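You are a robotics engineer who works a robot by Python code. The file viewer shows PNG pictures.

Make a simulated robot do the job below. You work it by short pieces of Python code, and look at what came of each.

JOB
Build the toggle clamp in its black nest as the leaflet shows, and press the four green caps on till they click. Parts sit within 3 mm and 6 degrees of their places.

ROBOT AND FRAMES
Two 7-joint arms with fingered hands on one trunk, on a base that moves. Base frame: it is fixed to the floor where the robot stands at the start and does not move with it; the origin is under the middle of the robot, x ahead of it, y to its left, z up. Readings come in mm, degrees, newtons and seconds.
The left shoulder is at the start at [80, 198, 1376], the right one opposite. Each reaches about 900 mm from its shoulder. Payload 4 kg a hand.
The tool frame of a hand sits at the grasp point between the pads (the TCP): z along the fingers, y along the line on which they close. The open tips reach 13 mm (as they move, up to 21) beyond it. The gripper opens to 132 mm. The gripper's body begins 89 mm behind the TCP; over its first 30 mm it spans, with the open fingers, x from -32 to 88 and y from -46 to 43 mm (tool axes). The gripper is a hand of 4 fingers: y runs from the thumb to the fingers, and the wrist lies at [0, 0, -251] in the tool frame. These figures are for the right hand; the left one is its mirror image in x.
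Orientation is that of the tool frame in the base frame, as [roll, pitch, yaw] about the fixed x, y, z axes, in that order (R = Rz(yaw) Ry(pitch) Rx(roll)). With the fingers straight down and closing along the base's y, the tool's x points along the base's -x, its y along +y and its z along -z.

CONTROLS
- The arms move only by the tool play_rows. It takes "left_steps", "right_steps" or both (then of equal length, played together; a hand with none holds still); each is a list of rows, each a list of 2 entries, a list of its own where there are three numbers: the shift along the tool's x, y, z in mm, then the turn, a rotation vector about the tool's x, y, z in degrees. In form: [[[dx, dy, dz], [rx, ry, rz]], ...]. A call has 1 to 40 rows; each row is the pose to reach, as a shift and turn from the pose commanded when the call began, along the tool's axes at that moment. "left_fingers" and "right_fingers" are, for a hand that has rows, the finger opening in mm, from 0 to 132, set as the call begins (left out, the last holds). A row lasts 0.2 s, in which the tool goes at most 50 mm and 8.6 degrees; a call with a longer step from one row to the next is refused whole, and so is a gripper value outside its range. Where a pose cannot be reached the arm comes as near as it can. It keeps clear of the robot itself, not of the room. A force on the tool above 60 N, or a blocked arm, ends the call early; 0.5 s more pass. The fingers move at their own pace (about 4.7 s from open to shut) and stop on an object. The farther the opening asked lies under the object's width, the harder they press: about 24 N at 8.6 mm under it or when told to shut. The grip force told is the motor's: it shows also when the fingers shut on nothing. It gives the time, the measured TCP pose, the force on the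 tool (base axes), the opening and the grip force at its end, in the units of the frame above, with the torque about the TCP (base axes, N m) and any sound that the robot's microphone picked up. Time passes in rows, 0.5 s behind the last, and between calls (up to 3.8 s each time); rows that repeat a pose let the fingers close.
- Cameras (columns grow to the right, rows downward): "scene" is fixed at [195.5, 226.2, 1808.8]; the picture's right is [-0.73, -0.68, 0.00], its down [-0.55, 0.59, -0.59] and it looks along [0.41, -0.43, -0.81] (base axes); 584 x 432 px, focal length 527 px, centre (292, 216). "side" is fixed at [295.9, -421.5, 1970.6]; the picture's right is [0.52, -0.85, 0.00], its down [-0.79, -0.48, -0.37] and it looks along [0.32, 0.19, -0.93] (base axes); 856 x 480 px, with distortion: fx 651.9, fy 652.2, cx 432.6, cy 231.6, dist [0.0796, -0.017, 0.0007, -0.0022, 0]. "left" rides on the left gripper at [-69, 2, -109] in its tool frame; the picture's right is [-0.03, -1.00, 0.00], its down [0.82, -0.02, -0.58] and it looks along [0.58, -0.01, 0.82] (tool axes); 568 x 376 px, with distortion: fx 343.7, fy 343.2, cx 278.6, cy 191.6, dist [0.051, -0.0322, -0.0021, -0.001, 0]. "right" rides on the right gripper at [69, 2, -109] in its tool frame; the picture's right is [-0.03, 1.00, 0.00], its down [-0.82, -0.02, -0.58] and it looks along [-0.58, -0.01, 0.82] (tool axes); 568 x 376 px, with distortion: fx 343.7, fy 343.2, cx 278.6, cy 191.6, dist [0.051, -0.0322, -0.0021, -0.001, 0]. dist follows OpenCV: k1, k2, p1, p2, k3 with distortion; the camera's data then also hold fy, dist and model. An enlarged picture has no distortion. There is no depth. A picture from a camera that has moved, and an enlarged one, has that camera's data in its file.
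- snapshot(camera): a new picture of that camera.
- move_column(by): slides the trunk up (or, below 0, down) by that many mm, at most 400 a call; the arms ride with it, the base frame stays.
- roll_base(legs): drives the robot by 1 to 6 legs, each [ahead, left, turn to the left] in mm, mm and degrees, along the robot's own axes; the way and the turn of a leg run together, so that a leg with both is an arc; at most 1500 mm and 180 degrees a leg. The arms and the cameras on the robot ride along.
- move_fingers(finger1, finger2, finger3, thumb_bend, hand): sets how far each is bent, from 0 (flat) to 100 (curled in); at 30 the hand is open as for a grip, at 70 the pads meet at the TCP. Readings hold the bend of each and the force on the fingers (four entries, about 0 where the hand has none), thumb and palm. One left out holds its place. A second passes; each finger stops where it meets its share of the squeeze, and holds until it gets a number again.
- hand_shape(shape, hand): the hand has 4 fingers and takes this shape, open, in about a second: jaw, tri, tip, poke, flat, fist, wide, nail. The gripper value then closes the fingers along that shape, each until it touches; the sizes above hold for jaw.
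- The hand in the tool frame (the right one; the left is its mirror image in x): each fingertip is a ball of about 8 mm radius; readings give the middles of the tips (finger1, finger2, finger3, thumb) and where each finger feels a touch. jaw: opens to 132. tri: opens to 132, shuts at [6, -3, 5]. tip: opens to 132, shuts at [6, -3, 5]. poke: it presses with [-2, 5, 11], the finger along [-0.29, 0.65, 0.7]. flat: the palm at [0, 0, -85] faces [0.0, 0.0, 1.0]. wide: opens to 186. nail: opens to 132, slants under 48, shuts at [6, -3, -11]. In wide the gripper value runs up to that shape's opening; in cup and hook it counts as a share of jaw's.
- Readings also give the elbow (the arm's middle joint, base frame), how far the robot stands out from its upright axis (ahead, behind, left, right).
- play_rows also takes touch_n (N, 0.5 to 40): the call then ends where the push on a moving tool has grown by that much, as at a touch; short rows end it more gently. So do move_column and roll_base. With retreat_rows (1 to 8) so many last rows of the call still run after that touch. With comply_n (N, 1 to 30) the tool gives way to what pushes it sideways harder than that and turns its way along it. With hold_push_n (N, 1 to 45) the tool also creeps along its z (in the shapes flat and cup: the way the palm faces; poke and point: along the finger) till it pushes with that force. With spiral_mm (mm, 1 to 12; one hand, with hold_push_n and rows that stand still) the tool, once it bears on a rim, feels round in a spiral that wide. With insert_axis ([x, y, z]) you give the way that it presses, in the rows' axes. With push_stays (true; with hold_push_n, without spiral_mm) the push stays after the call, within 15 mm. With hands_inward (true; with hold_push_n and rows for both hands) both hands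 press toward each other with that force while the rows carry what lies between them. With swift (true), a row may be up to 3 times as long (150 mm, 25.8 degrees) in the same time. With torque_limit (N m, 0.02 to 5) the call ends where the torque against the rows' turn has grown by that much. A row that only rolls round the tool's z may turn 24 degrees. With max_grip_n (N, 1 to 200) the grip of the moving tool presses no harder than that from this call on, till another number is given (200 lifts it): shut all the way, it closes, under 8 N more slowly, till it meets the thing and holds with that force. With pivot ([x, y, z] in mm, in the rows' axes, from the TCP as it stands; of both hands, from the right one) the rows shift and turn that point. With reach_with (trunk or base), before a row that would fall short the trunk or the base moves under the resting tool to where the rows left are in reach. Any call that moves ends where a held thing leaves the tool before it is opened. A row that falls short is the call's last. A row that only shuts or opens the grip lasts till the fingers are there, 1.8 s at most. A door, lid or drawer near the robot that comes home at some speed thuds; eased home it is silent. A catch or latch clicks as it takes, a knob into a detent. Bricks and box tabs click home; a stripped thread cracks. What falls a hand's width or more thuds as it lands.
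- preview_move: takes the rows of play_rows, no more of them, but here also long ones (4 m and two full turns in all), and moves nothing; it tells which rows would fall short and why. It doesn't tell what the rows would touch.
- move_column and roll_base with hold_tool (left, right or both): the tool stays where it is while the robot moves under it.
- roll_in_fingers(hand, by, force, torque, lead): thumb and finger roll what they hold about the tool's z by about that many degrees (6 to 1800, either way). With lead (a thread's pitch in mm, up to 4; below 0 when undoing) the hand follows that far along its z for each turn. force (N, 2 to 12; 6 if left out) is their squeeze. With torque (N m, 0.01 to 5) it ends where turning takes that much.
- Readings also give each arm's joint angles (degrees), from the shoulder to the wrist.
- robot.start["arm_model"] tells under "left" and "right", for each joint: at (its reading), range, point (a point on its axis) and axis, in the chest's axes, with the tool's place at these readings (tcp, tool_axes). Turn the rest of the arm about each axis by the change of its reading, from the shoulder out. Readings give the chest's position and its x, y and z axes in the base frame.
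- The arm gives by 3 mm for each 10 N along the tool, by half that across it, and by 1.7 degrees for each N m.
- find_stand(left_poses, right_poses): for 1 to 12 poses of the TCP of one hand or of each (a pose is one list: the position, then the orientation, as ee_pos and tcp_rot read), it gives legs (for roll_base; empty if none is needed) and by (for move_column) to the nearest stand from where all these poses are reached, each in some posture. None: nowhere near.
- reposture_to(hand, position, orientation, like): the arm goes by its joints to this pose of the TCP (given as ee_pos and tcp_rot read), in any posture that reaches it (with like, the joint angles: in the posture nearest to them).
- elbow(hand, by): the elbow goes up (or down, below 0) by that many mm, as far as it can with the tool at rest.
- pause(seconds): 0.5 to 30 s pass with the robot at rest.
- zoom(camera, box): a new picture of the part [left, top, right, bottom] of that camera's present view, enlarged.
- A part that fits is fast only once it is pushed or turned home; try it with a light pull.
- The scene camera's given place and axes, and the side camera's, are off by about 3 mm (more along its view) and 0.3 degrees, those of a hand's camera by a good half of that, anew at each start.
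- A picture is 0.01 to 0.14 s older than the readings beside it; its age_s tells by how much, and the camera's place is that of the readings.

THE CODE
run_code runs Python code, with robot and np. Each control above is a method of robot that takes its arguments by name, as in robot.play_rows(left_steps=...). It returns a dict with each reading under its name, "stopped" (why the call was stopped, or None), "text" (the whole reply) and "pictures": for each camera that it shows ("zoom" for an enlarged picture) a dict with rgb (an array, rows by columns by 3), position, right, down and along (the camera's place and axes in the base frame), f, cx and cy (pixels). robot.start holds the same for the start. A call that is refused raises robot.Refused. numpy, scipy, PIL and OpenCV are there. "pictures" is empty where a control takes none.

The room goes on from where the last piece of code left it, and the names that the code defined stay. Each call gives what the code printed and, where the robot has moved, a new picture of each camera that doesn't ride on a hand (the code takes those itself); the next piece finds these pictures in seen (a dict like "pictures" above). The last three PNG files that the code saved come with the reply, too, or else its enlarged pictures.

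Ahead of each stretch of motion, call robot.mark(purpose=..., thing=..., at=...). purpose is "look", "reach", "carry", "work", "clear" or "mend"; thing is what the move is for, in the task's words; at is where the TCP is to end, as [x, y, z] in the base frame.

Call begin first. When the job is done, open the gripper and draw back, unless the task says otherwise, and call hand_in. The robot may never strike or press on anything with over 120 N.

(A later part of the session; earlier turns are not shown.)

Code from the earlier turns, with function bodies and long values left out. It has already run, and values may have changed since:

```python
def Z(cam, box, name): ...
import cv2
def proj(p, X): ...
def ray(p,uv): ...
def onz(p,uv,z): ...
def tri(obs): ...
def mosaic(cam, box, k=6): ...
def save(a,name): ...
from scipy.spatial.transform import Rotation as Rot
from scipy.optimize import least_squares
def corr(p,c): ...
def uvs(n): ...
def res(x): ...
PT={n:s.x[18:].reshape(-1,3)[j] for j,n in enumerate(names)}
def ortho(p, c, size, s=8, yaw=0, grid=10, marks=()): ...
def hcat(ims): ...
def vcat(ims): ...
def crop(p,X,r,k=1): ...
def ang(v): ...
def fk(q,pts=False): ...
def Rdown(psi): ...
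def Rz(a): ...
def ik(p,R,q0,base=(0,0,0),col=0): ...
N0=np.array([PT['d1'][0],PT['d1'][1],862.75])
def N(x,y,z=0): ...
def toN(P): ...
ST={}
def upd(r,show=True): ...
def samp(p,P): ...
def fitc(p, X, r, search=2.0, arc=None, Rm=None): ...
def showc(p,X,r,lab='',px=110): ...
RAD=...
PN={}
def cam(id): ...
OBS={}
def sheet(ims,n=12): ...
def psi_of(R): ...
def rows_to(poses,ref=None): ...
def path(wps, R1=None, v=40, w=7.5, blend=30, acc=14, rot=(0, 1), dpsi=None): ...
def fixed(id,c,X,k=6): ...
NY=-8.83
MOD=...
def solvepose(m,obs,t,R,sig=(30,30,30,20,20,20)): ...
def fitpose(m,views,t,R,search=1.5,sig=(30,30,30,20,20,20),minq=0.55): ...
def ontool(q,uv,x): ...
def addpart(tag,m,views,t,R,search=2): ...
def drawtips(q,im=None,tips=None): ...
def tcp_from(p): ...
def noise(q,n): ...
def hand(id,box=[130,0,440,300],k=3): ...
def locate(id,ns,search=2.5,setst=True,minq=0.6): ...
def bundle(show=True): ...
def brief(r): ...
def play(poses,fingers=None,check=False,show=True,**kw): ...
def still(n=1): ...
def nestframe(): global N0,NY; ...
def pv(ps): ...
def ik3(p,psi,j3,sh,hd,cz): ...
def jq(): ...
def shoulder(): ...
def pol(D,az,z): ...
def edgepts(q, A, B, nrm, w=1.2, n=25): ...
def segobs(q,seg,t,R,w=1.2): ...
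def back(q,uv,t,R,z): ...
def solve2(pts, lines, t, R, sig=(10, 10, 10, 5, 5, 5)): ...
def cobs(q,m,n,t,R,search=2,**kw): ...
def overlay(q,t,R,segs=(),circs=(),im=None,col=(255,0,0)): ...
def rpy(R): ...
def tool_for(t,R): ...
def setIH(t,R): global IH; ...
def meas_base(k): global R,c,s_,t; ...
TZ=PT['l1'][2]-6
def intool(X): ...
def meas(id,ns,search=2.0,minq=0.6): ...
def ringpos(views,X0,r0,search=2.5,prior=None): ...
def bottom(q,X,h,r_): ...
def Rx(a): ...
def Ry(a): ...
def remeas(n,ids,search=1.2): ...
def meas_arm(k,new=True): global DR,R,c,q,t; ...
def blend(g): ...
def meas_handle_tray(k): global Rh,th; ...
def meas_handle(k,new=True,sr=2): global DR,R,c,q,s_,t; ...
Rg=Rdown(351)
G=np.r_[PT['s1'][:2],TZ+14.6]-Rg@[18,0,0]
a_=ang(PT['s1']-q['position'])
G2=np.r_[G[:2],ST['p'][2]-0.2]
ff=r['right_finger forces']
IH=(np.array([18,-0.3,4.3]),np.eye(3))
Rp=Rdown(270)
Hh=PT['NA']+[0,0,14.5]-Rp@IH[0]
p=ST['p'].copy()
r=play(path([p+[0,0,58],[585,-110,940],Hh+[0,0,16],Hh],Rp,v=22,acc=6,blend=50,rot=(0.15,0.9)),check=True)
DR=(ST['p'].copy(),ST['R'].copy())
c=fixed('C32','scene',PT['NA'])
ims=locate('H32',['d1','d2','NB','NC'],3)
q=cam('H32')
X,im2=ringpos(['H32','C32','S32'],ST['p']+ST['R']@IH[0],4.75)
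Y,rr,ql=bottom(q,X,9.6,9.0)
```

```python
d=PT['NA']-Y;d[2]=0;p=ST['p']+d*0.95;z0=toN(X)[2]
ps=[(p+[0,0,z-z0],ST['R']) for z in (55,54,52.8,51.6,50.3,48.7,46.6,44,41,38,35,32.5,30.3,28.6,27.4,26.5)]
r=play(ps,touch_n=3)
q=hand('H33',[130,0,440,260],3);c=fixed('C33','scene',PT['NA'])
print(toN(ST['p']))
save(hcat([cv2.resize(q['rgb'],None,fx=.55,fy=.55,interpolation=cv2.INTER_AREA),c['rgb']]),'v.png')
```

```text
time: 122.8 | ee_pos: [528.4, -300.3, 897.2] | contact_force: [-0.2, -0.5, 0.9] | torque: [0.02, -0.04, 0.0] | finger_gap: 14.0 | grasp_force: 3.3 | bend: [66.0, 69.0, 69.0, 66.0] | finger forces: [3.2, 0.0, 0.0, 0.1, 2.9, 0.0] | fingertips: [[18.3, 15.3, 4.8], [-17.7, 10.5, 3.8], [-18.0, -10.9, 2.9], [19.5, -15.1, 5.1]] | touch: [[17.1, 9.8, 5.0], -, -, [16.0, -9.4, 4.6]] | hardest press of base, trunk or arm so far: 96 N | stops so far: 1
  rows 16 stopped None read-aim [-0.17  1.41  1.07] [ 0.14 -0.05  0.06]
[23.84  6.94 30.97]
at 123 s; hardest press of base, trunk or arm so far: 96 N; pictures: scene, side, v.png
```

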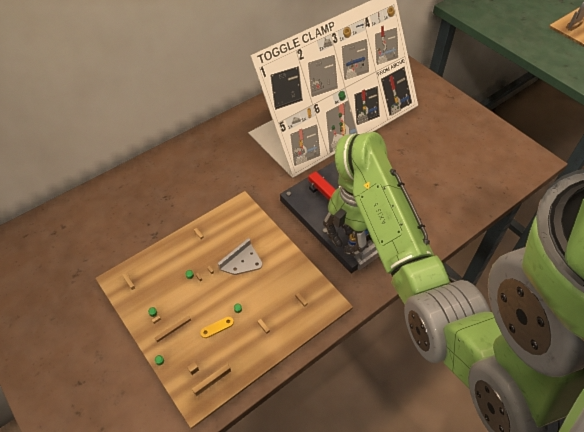

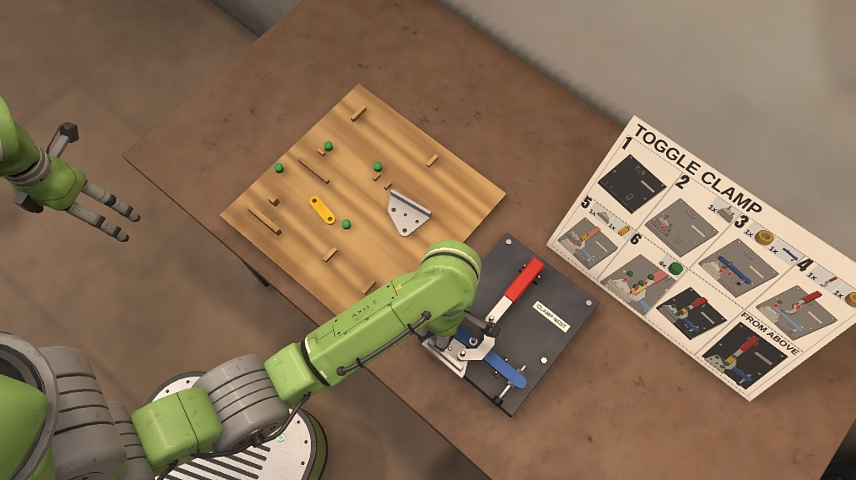

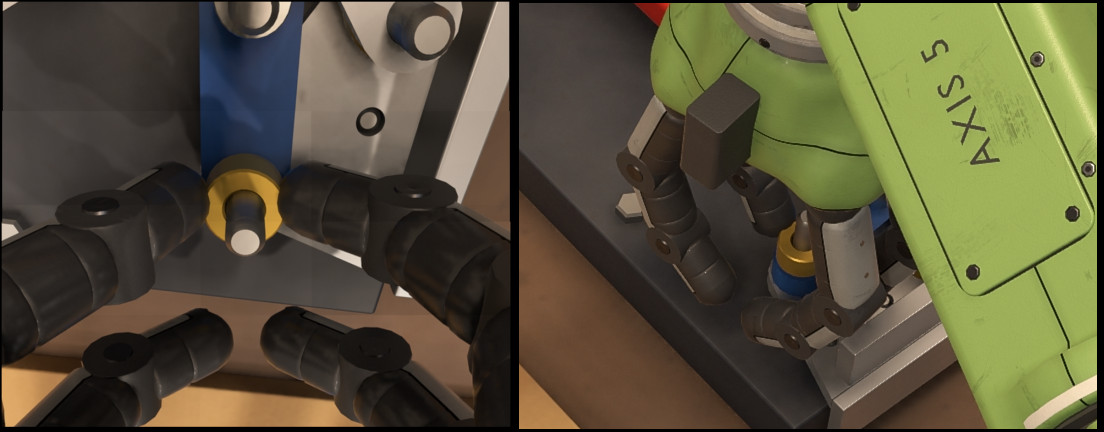

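```python
p=ST['p'].copy()
robot.mark(purpose='clear',thing='second brass spacer',at=[float(p[0]),float(p[1]),930])
r=play(still(2),fingers=24,show=False)
r=play(path([np.r_[p[:2],930]],v=14,acc=6),show=False)
Rtp=Rz(ang(PT['tB']-PT['tA'])-ang([-24,-40]));tt=PT['tA']-Rtp@[27,-10,0]
Rg=Rtp@Rdown(90);G=tt+Rtp@[-21.75,-18,11.7]-Rg@[0,0,5];print(psi_of(Rg),G)
robot.mark(purpose='reach',thing='grey top plate',at=[float(v) for v in G])
r=play(path([G+[-18,-18,62],G+[0,0,26]],Rg,v=26,acc=7,blend=40),check=True,show=False,fingers=17);jq()
DR=(ST['p'].copy(),ST['R'].copy())
q=hand('H34',[100,0,480,300],3);c=fixed('C34','scene',N(30,-30,30));s_=fixed('S34','side',N(50,-50,30))
ims=locate('H34',['tA','tB','t1','t2'],3)
for n in ('NA','NB','NC','ND'):remeas(n,['C34','S34'])
SEGt0=[[(-19,10,18),(-19,-68,18)],[(-24.5,10,18),(-24.5,-68,18)],[(-24,16,18),(-19.5,16,18)],[(-24,-72,18),(-19.5,-72,18)]]
save(hcat([cv2.resize(overlay(cam('H34'),tt,Rtp,SEGt0,MOD['top'].values()),None,fx=.8,fy=.8,interpolation=cv2.INTER_AREA),vcat([s_['rgb'][100:,100:600],hcat(ims)])]),'v.png')
```

```text
rows 2 stopped None read-aim [-0.04  1.3   0.91] [ 0.12 -0.05  0.05]
  rows 5 stopped None read-aim [1.36 0.4  1.3 ] [ 0.1  -0.14  0.04]
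269.1759927162352 [ 695.56 -138.28  872.61]
  rows 13 stopped None read-aim [ 0.14 -1.62 -0.71] [-0.1   0.   -0.38]
   q [14.9, 24.8, 29.3, 40.4, 141.5, 115.8, -40.5] chest z 1385.0
locate ['tA', 'tB', 't1'] res [-0.02  0.   -0.02  0.01  0.04 -0.01] tcp [ 696.26 -139.12  898.35] vs est [ 0.63 -0.03  0.09]
NA nest [26.72 -9.88 42.16] moved [0.02 0.01 0.  ] one view
NB nest [  2.67 -49.95  42.39] moved [ 0.01 -0.    0.  ] one view
NC nest [ 30.83 -49.84  42.1 ] moved [ 0.01  0.01 -0.05] [0.02 0.02]
ND nest [ 78.48 -49.68  42.02] moved [-0.    0.    0.03] [0.01 0.01]
at 129 s; hardest press of base, trunk or arm so far: 96 N; pictures: scene, side, v.png
```

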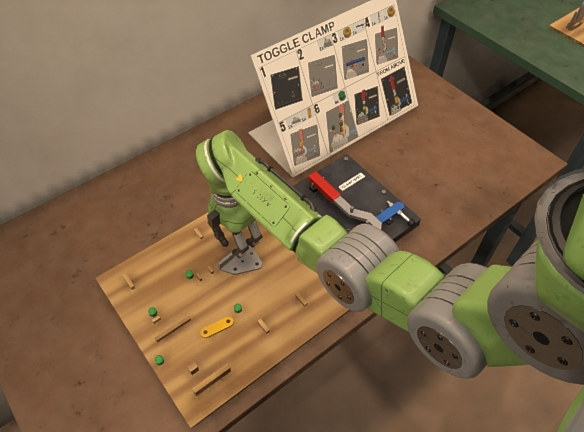

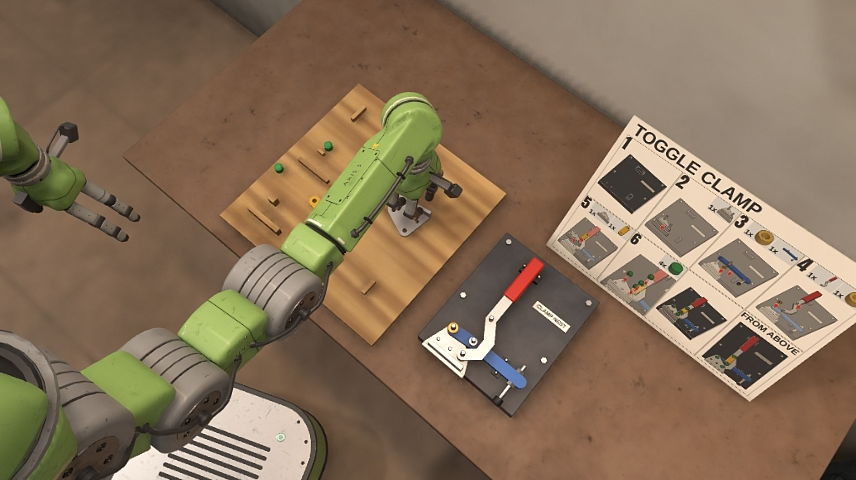

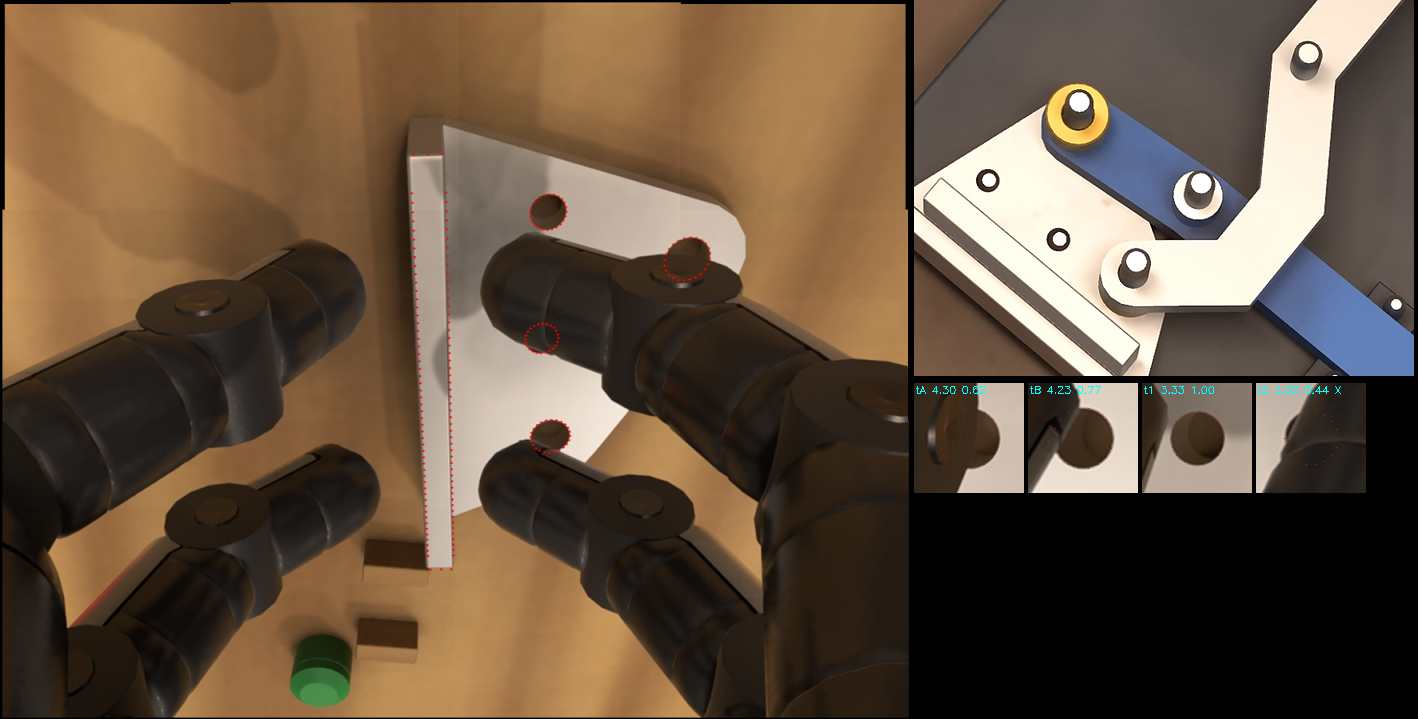

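```python
q=cam('H34')
SEGt0=[[(-19.3,12,18),(-19.3,-68,18)],[(-24.5,12,18),(-24.5,-68,18)],[(-24,15.8,18),(-19.8,15.8,18)],[(-24,-71.8,18),(-19.8,-71.8,18)],[(-24,16,-6),(-19.8,16,-6)],
 [back(q,np.array([455,136])/.8,tt,Rtp,0),back(q,np.array([705,205])/.8,tt,Rtp,0)]]
SEGt0[-1]=[(-17,15.4,0),(27,1.6,0)]
SEGt=[[back(q,u,tt,Rtp,sg[0][2]) for u in segobs(q,sg,tt,Rtp,0.6)] for sg in SEGt0];print(np.array(SEGt).reshape(-1,6))
print([back(cam('St'),u,tt,Rtp,0) for u in segobs(cam('St'),SEGt0[-1],tt,Rtp,1)])
blend(0.75)
r=play(path([G+[0,0,15],G],Rg,v=5,acc=3,blend=6,rot=(0,.5)),touch_n=3,show=False)
assert not r['stopped']
r=play(still(5),fingers=0,max_grip_n=24)
setIH(tt,Rtp)
q=hand('H35',[150,0,480,300],3)
t,R=tt,Rtp
for w in (1.5,0.6):t,R=solve2([],[(q,sg,segobs(q,sg,t,R,w)) for sg in SEGt],t,R,sig=(2,2,2,1,1,1))
print(t-tt,rpy(Rtp.T@R))
save(cv2.resize(overlay(q,t,R,SEGt,MOD['top'].values()),None,fx=.8,fy=.8,interpolation=cv2.INTER_AREA),'v.png')
```

```text
[[-19.48  12.    18.   -19.39 -68.    18.  ]
 [-24.62  12.    18.   -24.62 -68.    18.  ]
 [-24.    15.77  18.   -19.8   15.77  18.  ]
 [-24.   -71.38  18.   -19.8  -71.41  18.  ]
 [-24.    15.94  -6.   -19.8   15.94  -6.  ]
 [-17.    15.4    0.    26.99   1.57   0.  ]]
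[array([-17.01,  15.38,   0.  ]), array([26.99,  1.55,  0.  ])]
  rows 7 stopped None read-aim [ 0.14  0.58 -0.41] [-0.   -0.1   0.12]
time: 132.9 | ee_pos: [695.7, -137.5, 871.8] | contact_force: [0.8, -0.7, 0.8] | mean force: [-0.24, -0.16, 0.17] | torque: [-0.03, 0.0, -0.02] | finger_gap: 0.8 | grasp_force: 23.7 | bend: [70.0, 70.0, 70.0, 70.0] | finger forces: [22.4, 22.1, 21.8, 0.1, 22.8, 0.0] | fingertips: [[18.2, 7.6, 4.7], [-18.2, 8.1, 4.3], [-18.6, -7.6, 5.1], [18.4, -7.4, 5.2]] | touch: [[17.5, 2.7, 5.6], [-18.3, 2.7, 5.4], [-18.7, -2.9, 5.1], [19.2, -3.4, 4.8]] | hardest press of base, trunk or arm so far: 96 N | stops so far: 1
  rows 5 stopped None read-aim [ 0.12  0.69 -0.75] [0.   0.01 0.11]
  res [ 0.05 -0.01 -0.04 -0.    0.01 -0.   -0.01  0.01 -0.01 -0.01  0.    0.01] sd [0.15 0.09 0.29 0.13 0.48 0.07]
  res [ 0.02 -0.01 -0.02  0.01  0.   -0.    0.   -0.   -0.   -0.    0.    0.01] sd [0.15 0.09 0.29 0.13 0.48 0.07]
[0.23 0.82 0.72] [0.04 0.45 0.01]
at 133 s; hardest press of base, trunk or arm so far: 96 N; pictures: scene, side, v.png
```

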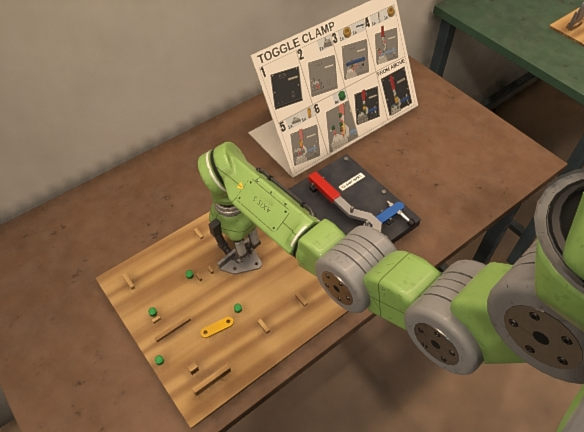

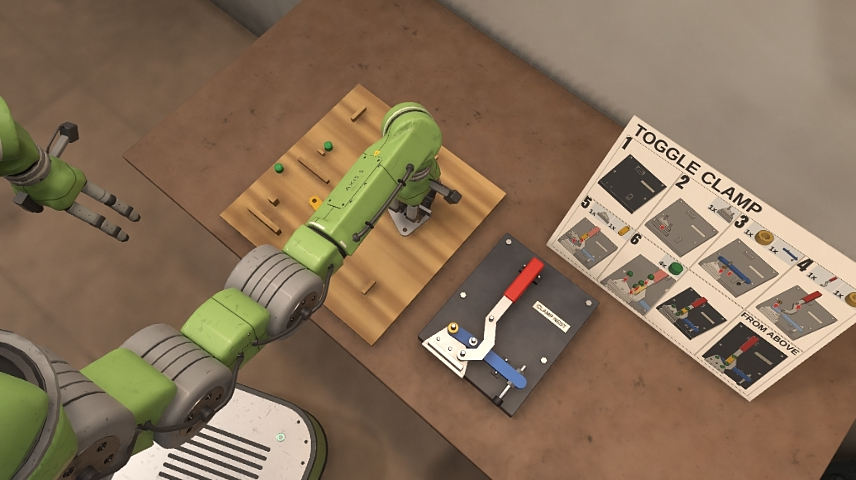

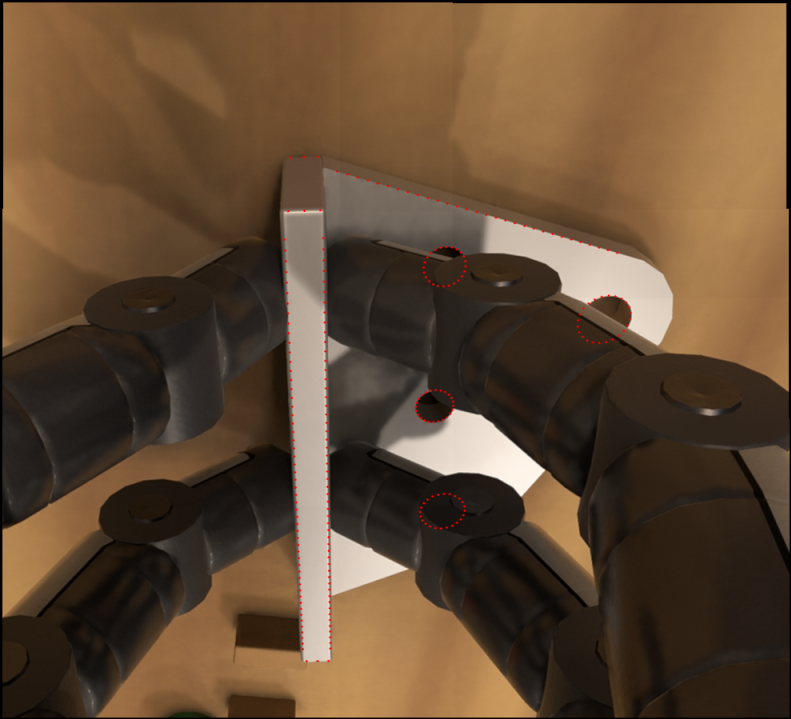

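```python
IH=(q['tR'].T@(t-q['tp']),q['tR'].T@R)
def toppose():
    R_=Rz(ang(PT['NB']-PT['NA'])-ang([-24,-40]));m=(PT['NA']+PT['NB'])/2;return np.r_[m[:2],N0[2]+32.8]-R_@[15,-30,0],R_
ttN,RtN=toppose();T,Rt=tool_for(ttN,RtN);Hh=T+[0,0,23.5]
robot.mark(purpose='carry',thing='grey top plate onto the two base pins',at=[float(v) for v in T])
p=ST['p'].copy()
ps=path([p+[0,0,60],Hh+[45,20,12],Hh+[0,0,9],Hh],Rt,v=20,acc=5,w=8.2,blend=40,rot=(0.1,0.93));print(len(ps))
r=play(ps,check=True);jq()
q=hand('H36',[100,0,480,376],3);c=fixed('C36','scene',N(10,-30,50));s_=fixed('S36','side',N(10,-40,50))
t=ST['p']+ST['R']@IH[0];R=ST['R']@IH[1]
save(hcat([cv2.resize(overlay(q,q['tp']+q['tR']@IH[0],q['tR']@IH[1],SEGt,MOD['top'].values()),None,fx=.8,fy=.8,interpolation=cv2.INTER_AREA),vcat([overlay(c,t,R,SEGt,MOD['top'].values()),overlay(s_,t,R,SEGt,MOD['top'].values())[:,130:720]])]),'v.png')
```

```text
30
Traceback (most recent call last):
  File "code63", line 9, in <module>
    r=play(ps,check=True);jq()
  File "code18", line 59, in play
    if 'every row is in reach' not in pv['text']:raise Exception(pv['text'])
                                                 ^^^^^^^^^^^^^^^^^^^^^^^^^^^
Exception: right hand would fall short: row 27, 28, 29, 30 (row 27: joint 3, 7 at its end (1 is at the shoulder); short by 3.0 mm and 73.0 degrees; another posture of the arm reaches the last pose; with reach_with the robot looks for a place from which the rows are in reach)
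right fingertips at the last pose, as now bent (base frame): [[491.0, -302.0, 933.0], [485.0, -337.0, 933.0], [469.0, -335.0, 932.0], [476.0, -298.0, 932.0]]
at 133 s; hardest press of base, trunk or arm so far: 96 N; pictures: scene, side
```

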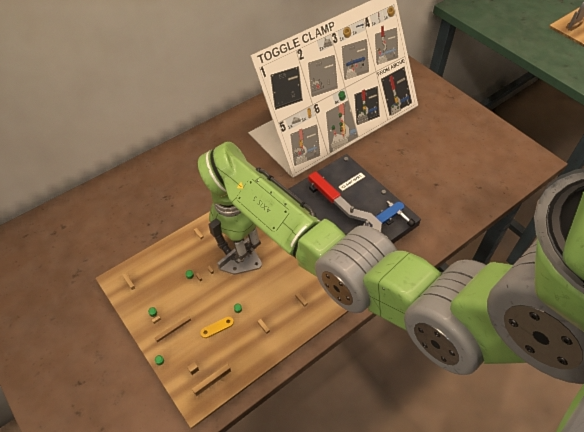

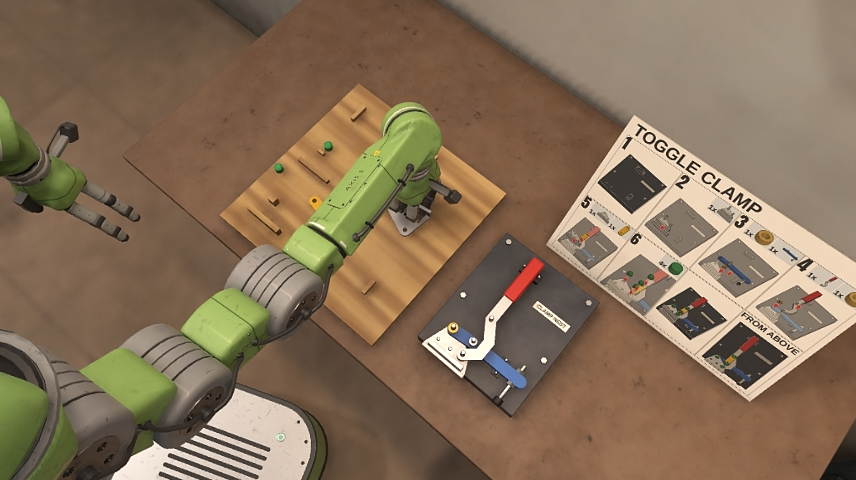

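```python
def rows_to(poses,ref=None):
    p,R=(ST['p'],ST['R']) if ref is None else ref;out=[];prev=np.zeros(3)
    for P,Q in poses:
        v=np.degrees(Rot.from_matrix(R.T@Q).as_rotvec());n=np.linalg.norm(v)
        if n>90:
            v2=v*(n-360)/n
            if np.linalg.norm(v2-prev)<np.linalg.norm(v-prev):v=v2
        prev=v;out.append([[float(x) for x in R.T@(np.array(P)-p)],[float(x) for x in v]])
    return out
print([round(x[1][2]) for x in rows_to(ps)])
r=play(ps,check=True);jq()
q=hand('H36',[100,0,480,376],3);c=fixed('C36','scene',N(10,-30,50));s_=fixed('S36','side',N(10,-40,50))
t=ST['p']+ST['R']@IH[0];R=ST['R']@IH[1]
save(hcat([cv2.resize(overlay(q,q['tp']+q['tR']@IH[0],q['tR']@IH[1],SEGt,MOD['top'].values()),None,fx=.8,fy=.8,interpolation=cv2.INTER_AREA),vcat([overlay(c,t,R,SEGt,MOD['top'].values()),overlay(s_,t,R,SEGt,MOD['top'].values())[:,130:720]])]),'v.png')
```

```text
[0, 0, 0, 2, 9, 17, 25, 33, 41, 49, 58, 66, 74, 82, 90, 98, 106, 114, 122, 131, 139, 147, 155, 163, 171, 179, 186, 188, 188, 188]
time: 139.4 | ee_pos: [480.0, -320.2, 938.4] | contact_force: [-0.6, 0.8, -2.7] | torque: [0.01, 0.03, -0.02] | finger_gap: 0.8 | grasp_force: 23.7 | bend: [70.0, 70.0, 70.0, 70.0] | finger forces: [22.7, 22.0, 21.9, 0.1, 22.9, 0.1] | fingertips: [[18.2, 7.6, 4.7], [-18.2, 8.1, 4.3], [-18.4, -6.9, 5.0], [18.4, -7.4, 5.2]] | touch: [[18.0, 3.3, 4.6], [-18.9, 2.9, 4.8], [-17.4, -3.5, 4.7], [19.1, -2.7, 5.4]] | hardest press of base, trunk or arm so far: 96 N | stops so far: 1
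  rows 30 stopped None read-aim [ 0.65 -1.86  0.9 ] [0.04 0.15 0.28]
   q [45.1, -6.5, 33.8, 89.6, 111.4, 158.0, 86.6] chest z 1386.0
at 139 s; hardest press of base, trunk or arm so far: 96 N; pictures: scene, side, v.png
```

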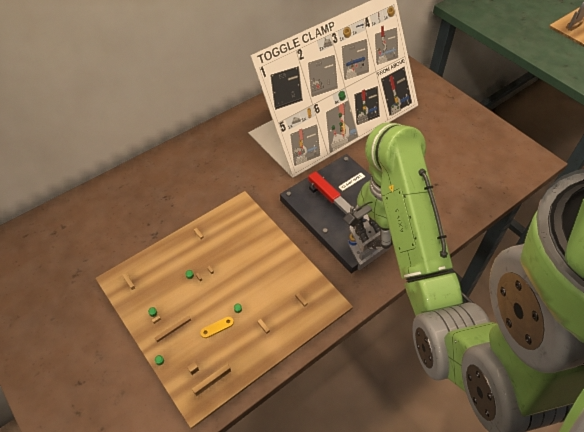

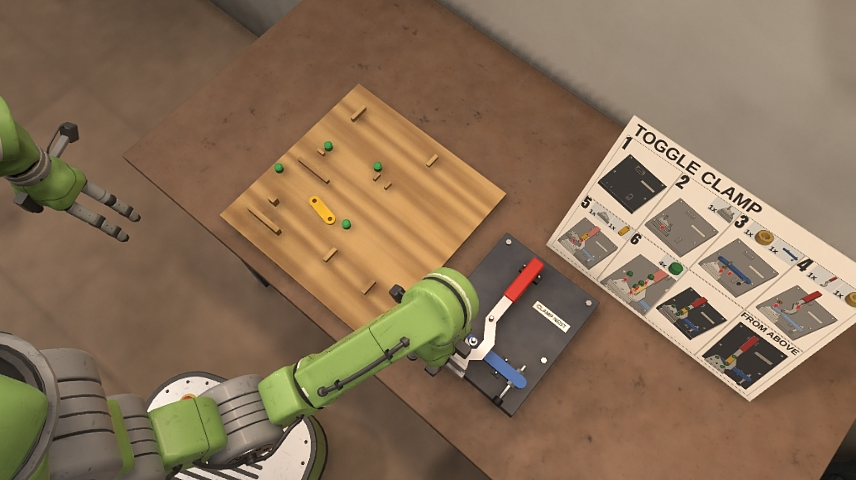

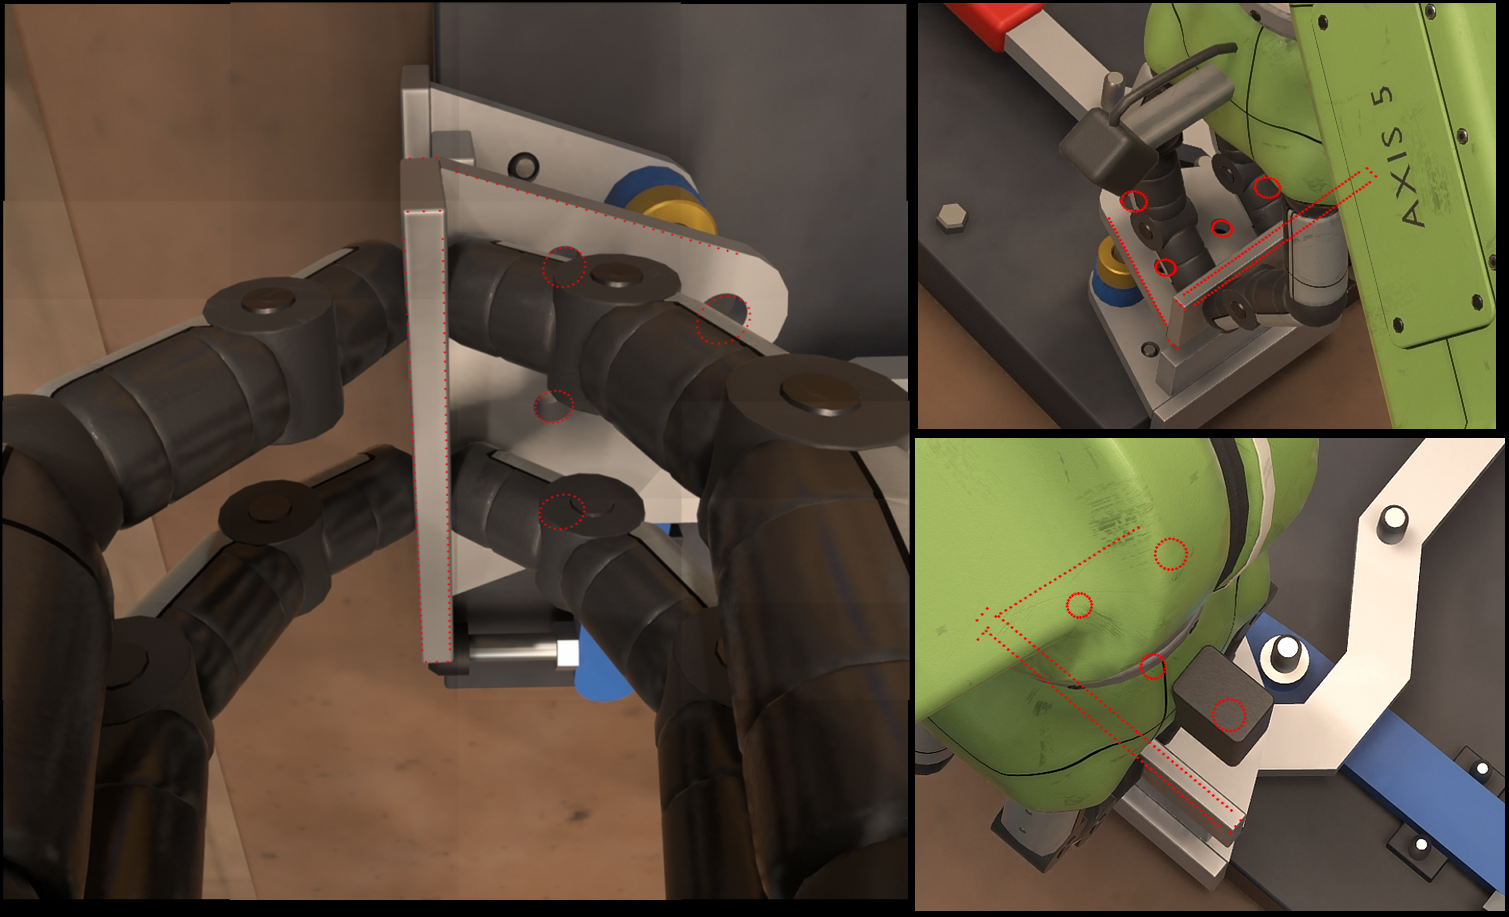

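```python
def solve3(hid,pts,lines,t,R,sig=(3,3,3,2,2,2),n0=None):
    # like solve2, with picture ids, and with the hand's own pose free
    wk=[k for k in OBS if k[0]==hid];n0=PN[hid].copy() if n0 is None else n0
    def f(x):
        PN[hid]=x[6:].copy();cs={i:cam(i) for i in {hid}|{p_[0] for p_ in pts}|{l[0] for l in lines}}
        R2=Rot.from_rotvec(np.radians(x[3:6])).as_matrix()@R;t2=t+x[:3];r=[]
        for i,m,uv in pts:
            q=cs[i];X=t2+R2@np.array(m,float);r+=list((proj(q,X)-uv)*np.linalg.norm(X-q['position'])/q['f']/0.06)
        for i,sg,uv in lines:
            q=cs[i];X=t2+np.array(sg,float)@R2.T;a,b=proj(q,X);d=(b-a)/np.linalg.norm(b-a);k=np.linalg.norm(X[0]-q['position'])/q['f']/(0.06 if i==hid else 0.12)
            r+=[((u-a)[0]*d[1]-(u-a)[1]*d[0])*k for u in uv]
        q=cs[hid]
        for k in wk:r+=list((proj(q,PT[k[1]])-OBS[k][0])*np.linalg.norm(PT[k[1]]-q['position'])/q['f']/0.06)
        return np.r_[r,x[:6]/np.array(sig),(x[6:]-n0)/np.array([.7,.7,.7,.12,.12,.12])]
    s=least_squares(f,np.r_[np.zeros(6),PN[hid]],loss='soft_l1',f_scale=1.5);f(s.x)
    print('\n  res',s.fun[:-12]*0.07,'sd',np.sqrt(np.diag(np.linalg.inv(s.jac.T@s.jac)))[:6])
    q=cam(hid);ST['p']=q['tp'].copy();ST['R']=q['tR'].copy()
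    return t+s.x[:3],Rot.from_rotvec(np.radians(s.x[3:6])).as_matrix()@R
def co(i,m,n,t,R,sr=1.5):return [(i,a,b) for _,a,b in cobs(cam(i),m,n,t,R,sr)]
def so(i,segs,t,R,w):return [(i,sg,segobs(cam(i),sg,t,R,w)) for sg in segs]
def meas_top(k,new=True):
    global t,R,DR
    DR=(ST['p'].copy(),ST['R'].copy())
    if new:hand('H'+k,[200,0,480,300],3);fixed('C'+k,'scene',N(10,-30,50));fixed('S'+k,'side',N(10,-40,50))
    n0=PN['H'+k].copy();ims=locate('H'+k,['d1'],3)
    t=ST['p']+ST['R']@IH[0];R=ST['R']@IH[1]
    sS=[[(-6,-66.23,0),(-16,-70.76,0)],[(-19.4,-48,18),(-19.4,-68,18)],[(-24.6,-48,18),(-24.6,-68,18)]];sC=[SEGt[-1]]
    for w in (1.3,0.5):
        t,R=solve3('H'+k,co('H'+k,'top','b2',t,R)+co('C'+k,'top','b2',t,R),so('H'+k,SEGt,t,R,w*0.7)+so('S'+k,sS,t,R,w)+so('C'+k,sC,t,R,w),t,R,n0=n0)
    print('A',Rz(-NY)@(t+R@[27,-10,-6]-PT['NA']),'B',Rz(-NY)@(t+R@[3,-50,-6]-PT['NB']),'turn',rpy(RtN.T@R),'hand vs est',ST['p']-DR[0])
    setIH(t,R)
    save(hcat([cv2.resize(overlay(cam('C'+k),t,R,SEGt,MOD['top'].values())[150:400,150:400],None,fx=1.8,fy=1.8),cv2.resize(overlay(cam('S'+k),t,R,sS)[210:460,300:550],None,fx=1.8,fy=1.8),cv2.resize(overlay(cam('H'+k),t,R,SEGt,MOD['top'].values())[100:850],None,fx=.6,fy=.6,interpolation=cv2.INTER_AREA)]),'v.png')
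meas_top('36',False)
```

```text
locate ['d1'] res [0.01 0.  ] tcp [ 480.61 -319.4   938.84] vs est [ 0.93 -0.13  0.88]
  b2 r=3.34 q=0.71  b2 r=3.29 q=0.96
  res [ 0.06 -0.04  0.04  0.02  0.34  0.29 -0.12 -0.11  0.04 -0.01 -0.01  0.04 -0.01 -0.01 -0.01  0.02  0.02  0.01 -0.05 -0.02 -0.    0.   -0.02  0.03
 -0.01  0.  ] sd [0.08 0.08 0.17 0.14 0.19 0.11]
  b2 r=3.39 q=0.77  b2 r=3.32 q=0.98
  res [-0.02  0.03  0.02  0.01 -0.01 -0.08  0.02 -0.    0.02 -0.02 -0.04  0.03 -0.07  0.01 -0.    0.03  0.01  0.   -0.04 -0.02  0.01  0.02 -0.01  0.03
 -0.01  0.01] sd [0.08 0.08 0.16 0.14 0.15 0.09]
A [ 1.02 -0.55  8.72] B [ 1.24 -0.59  9.06] turn [-0.04  1.31  0.25] hand vs est [ 0.99 -0.09  1.06]
at 139 s; hardest press of base, trunk or arm so far: 96 N; pictures: v.png
```

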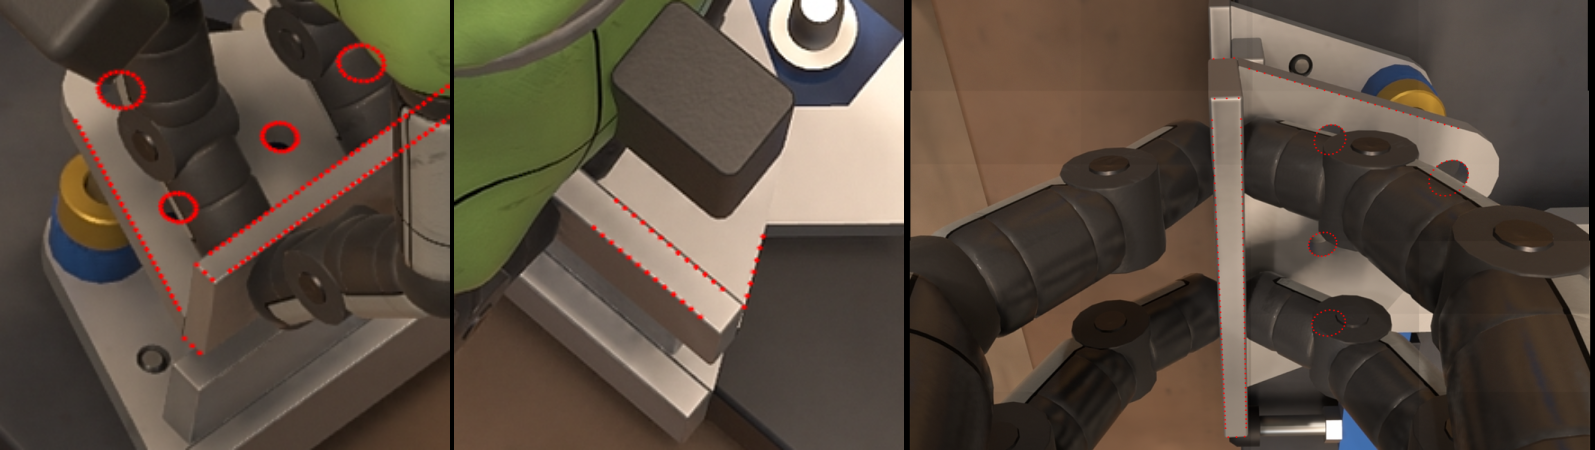

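```python
blend(0.75);T,Rt=tool_for(ttN,RtN)
r=play(path([T+[0,0,17.3]],Rt,v=2.5,acc=2.5),touch_n=4,show=False)
meas_top('37')
e=max(np.linalg.norm((t+R@[27,-10,-6]-PT['NA'])[:2]),np.linalg.norm((t+R@[3,-50,-6]-PT['NB'])[:2]))
if e<1.3 and not r['stopped']:
    blend(0.7);T,Rt=tool_for(ttN,RtN)
    r=play([(T+[0,0,z],Rt) for z in (16.7,15.8,14.8,13.6,12.2,10.5,8.5,6.3,4.3,2.6,1.2,0,-1.0)],touch_n=6)
    meas_top('38')
```

```text
rows 4 stopped None read-aim [-0.62  1.11 -0.81] [ 0.04 -0.05 -0.28]
locate [] res [] tcp [ 478.42 -318.07  930.88] vs est [-0.71  0.17 -0.11]
  b2 r=3.35 q=0.72  b2 r=3.33 q=0.92
  res [ 0.08 -0.01  0.09  0.03  0.41  0.29 -0.08 -0.07  0.11 -0.07  0.06 -0.07  0.    0.01 -0.06  0.04  0.05  0.04 -0.07 -0.08 -0.02 -0.03 -0.03  0.03] sd [0.11 0.1  0.19 0.18 0.2  0.12]
  b2 r=3.35 q=0.72  b2 r=3.32 q=0.92
  res [ 0.03  0.    0.07  0.03  0.   -0.05  0.04  0.02  0.07 -0.07  0.04 -0.07 -0.03  0.01 -0.05  0.11  0.04  0.04 -0.05 -0.09 -0.01 -0.01 -0.03  0.03] sd [0.11 0.1  0.19 0.17 0.17 0.11]
A [-0.65 -0.39  1.27] B [-0.7  -0.27  1.1 ] turn [-0.23 -0.22 -0.13] hand vs est [-0.65 -0.19 -0.45]
time: 143.7 | ee_pos: [479.4, -318.0, 914.3] | contact_force: [-0.9, 1.2, -1.7] | torque: [0.06, 0.04, -0.03] | finger_gap: 0.8 | grasp_force: 23.8 | bend: [70.0, 70.0, 70.0, 70.0] | finger forces: [22.8, 21.8, 22.7, 0.0, 23.0, 0.1] | fingertips: [[18.2, 7.6, 4.7], [-18.2, 8.1, 4.3], [-18.4, -6.9, 5.0], [18.4, -7.4, 5.2]] | touch: [[17.9, 3.5, 4.7], [-17.8, 3.7, 4.6], [-17.9, -2.8, 4.9], [19.0, -2.7, 5.3]] | hardest press of base, trunk or arm so far: 96 N | stops so far: 1
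  rows 13 stopped None read-aim [0.17 0.39 1.23] [-0.17 -0.04 -0.21]
locate [] res [] tcp [ 479.36 -318.43  913.58] vs est [ 0.11 -0.1   0.32]
  b2 r=3.34 q=0.78  b2 r=3.31 q=1.00
  res [-0.   -0.01  0.02  0.02 -0.01 -0.07  0.03  0.02  0.14 -0.08 -0.    0.01 -0.02 -0.02 -0.05  0.09  0.01 -0.01 -0.03 -0.04  0.02  0.01 -0.01  0.01] sd [0.1  0.09 0.18 0.18 0.16 0.1 ]
  b2 r=3.34 q=0.77  b2 r=3.31 q=0.98
  res [ 0.   -0.02  0.01  0.02 -0.01 -0.06  0.03  0.02  0.14 -0.08 -0.01  0.02 -0.02 -0.02 -0.05  0.09  0.02 -0.02 -0.04 -0.04  0.03  0.01 -0.01  0.01] sd [0.1  0.09 0.18 0.18 0.16 0.1 ]
A [  0.39   0.05 -15.16] B [  0.32   0.19 -15.26] turn [-0.1   0.16 -0.17] hand vs est [0.46 0.09 0.98]
at 144 s; hardest press of base, trunk or arm so far: 96 N; pictures: scene, side, v.png
```

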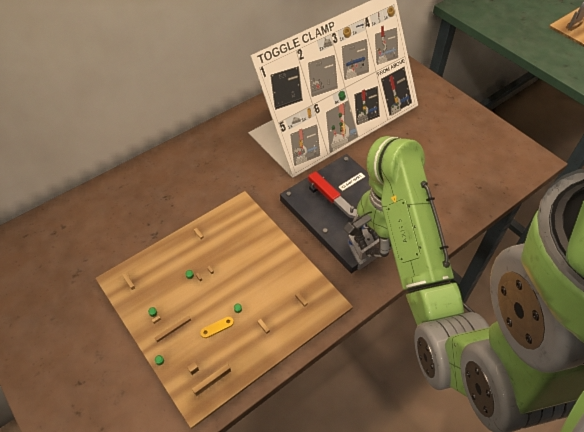

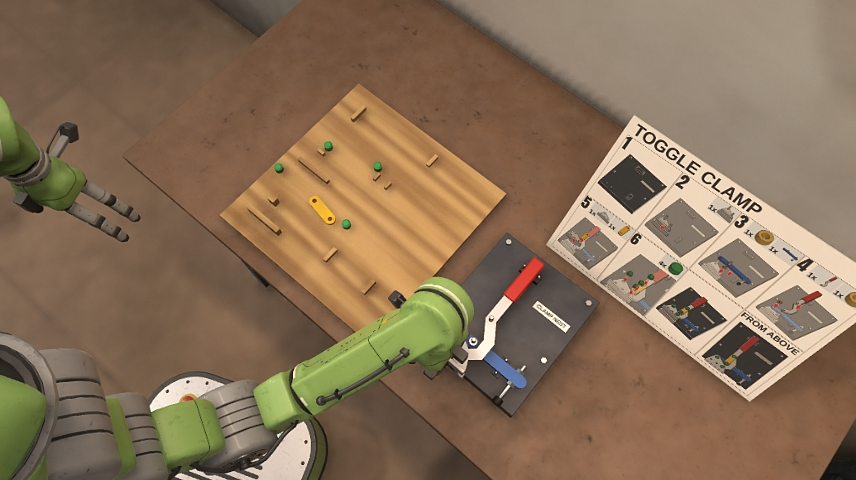

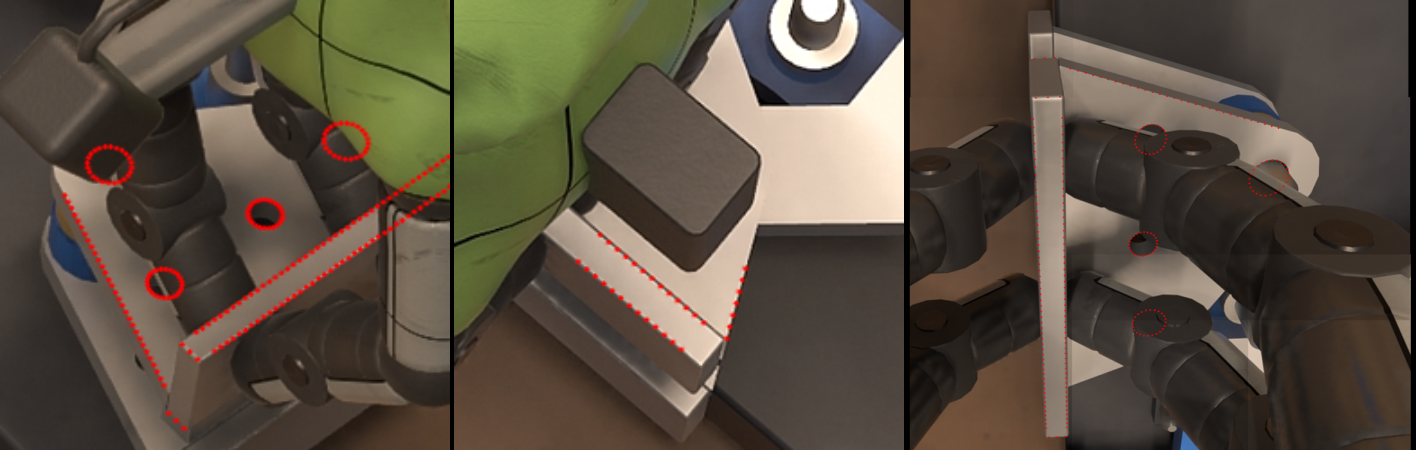

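```python
p=ST['p'].copy()
robot.mark(purpose='clear',thing='grey top plate',at=[float(p[0]),float(p[1]),945])
r=play([(p+[0,0,-0.3],ST['R'])]*2,fingers=13,show=False)
r=play(path([np.r_[p[:2],938],np.r_[p[0]+22,p[1]+22,946]],v=10,acc=5,blend=8),show=False);jq()
Rl=Rz(ang(PT['l2']-PT['l1']));tl=PT['l1']-Rl@[31,-50,0]
Rg=Rl@Rdown(180);G=tl+Rl@[60,-50,0];G[2]=TZ+10;print(psi_of(Rg),G)
robot.mark(purpose='reach',thing='yellow link',at=[float(v) for v in G])
keep=(ST['p'].copy(),ST['R'].copy())
r=upd(robot.hand_shape(shape='nail',hand='right'),False);ST['p'],ST['R']=keep
r=play(path([[570,-160,940],G+[0,0,62],G+[0,0,35]],Rg,v=22,acc=6,blend=40),check=True,fingers=30);jq()
DR=(ST['p'].copy(),ST['R'].copy())
q=hand('H39',[80,0,480,330],3);c=fixed('C39','scene',N(30,-30,30));s_=fixed('S39','side',N(50,-50,30));c2=fixed('C39b','scene',ST['p']);s2_=fixed('S39b','side',ST['p'])
ims=locate('H39',['l1','l2','cap4'],3)
for n in ('NA','NB','NC','ND'):remeas(n,['C39','S39'])
save(vcat([hcat([cv2.resize(drawtips(cam('H39')),None,fx=.7,fy=.7,interpolation=cv2.INTER_AREA),s_['rgb'][100:,100:600]]),hcat([c2['rgb'],s2_['rgb']])]),'v.png')
```

```text
rows 2 stopped None read-aim [-1.11  1.14 -0.23] [-0.17 -0.07 -0.12]
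  rows 8 stopped None read-aim [ 0.09  0.54 -1.7 ] [-0.12  0.04 -0.1 ]
   q [40.9, -5.7, 33.1, 90.1, 113.3, 156.6, 92.9] chest z 1385.6
71.47349368941288 [600.34   2.97 859.9 ]
time: 152.8 | ee_pos: [599.5, 4.9, 892.7] | contact_force: [0.8, 0.6, -0.6] | torque: [-0.02, -0.01, -0.03] | finger_gap: 28.9 | grasp_force: 0.0 | bend: [66.0, 66.0, 66.0, 50.0] | finger forces: [0.1, 0.0, 0.0, 0.0, 0.0, 0.1] | fingertips: [[17.7, 23.3, -11.2], [-18.7, 22.2, -10.9], [-18.2, -23.0, -10.6], [19.1, -22.6, -11.0]] | hardest press of base, trunk or arm so far: 96 N | stops so far: 1
  rows 19 stopped None read-aim [-0.84  1.93 -2.2 ] [-0.09  0.03  0.33]
   q [-2.8, 16.9, 7.1, 83.8, 127.6, 137.8, 160.6] chest z 1387.0
locate ['l1', 'l2', 'cap4'] res [-0.02  0.01  0.    0.    0.02 -0.01] tcp [599.82   3.93 893.54] vs est [-0.11 -0.   -0.26]
NA nest [26.96 -9.93 42.35] moved [ 0.23 -0.09  0.19] [0.02 0.02]
NB nest [  2.77 -49.88  42.36] moved [ 0.12  0.05 -0.03] [0.01 0.01]
NC nest [ 30.92 -49.86  42.12] moved [ 0.09 -0.04  0.02] [0.02 0.02]
ND nest [ 78.55 -49.67  42.04] moved [ 0.07 -0.    0.02] [0.03 0.03]
at 153 s; hardest press of base, trunk or arm so far: 96 N; pictures: scene, side, v.png
```

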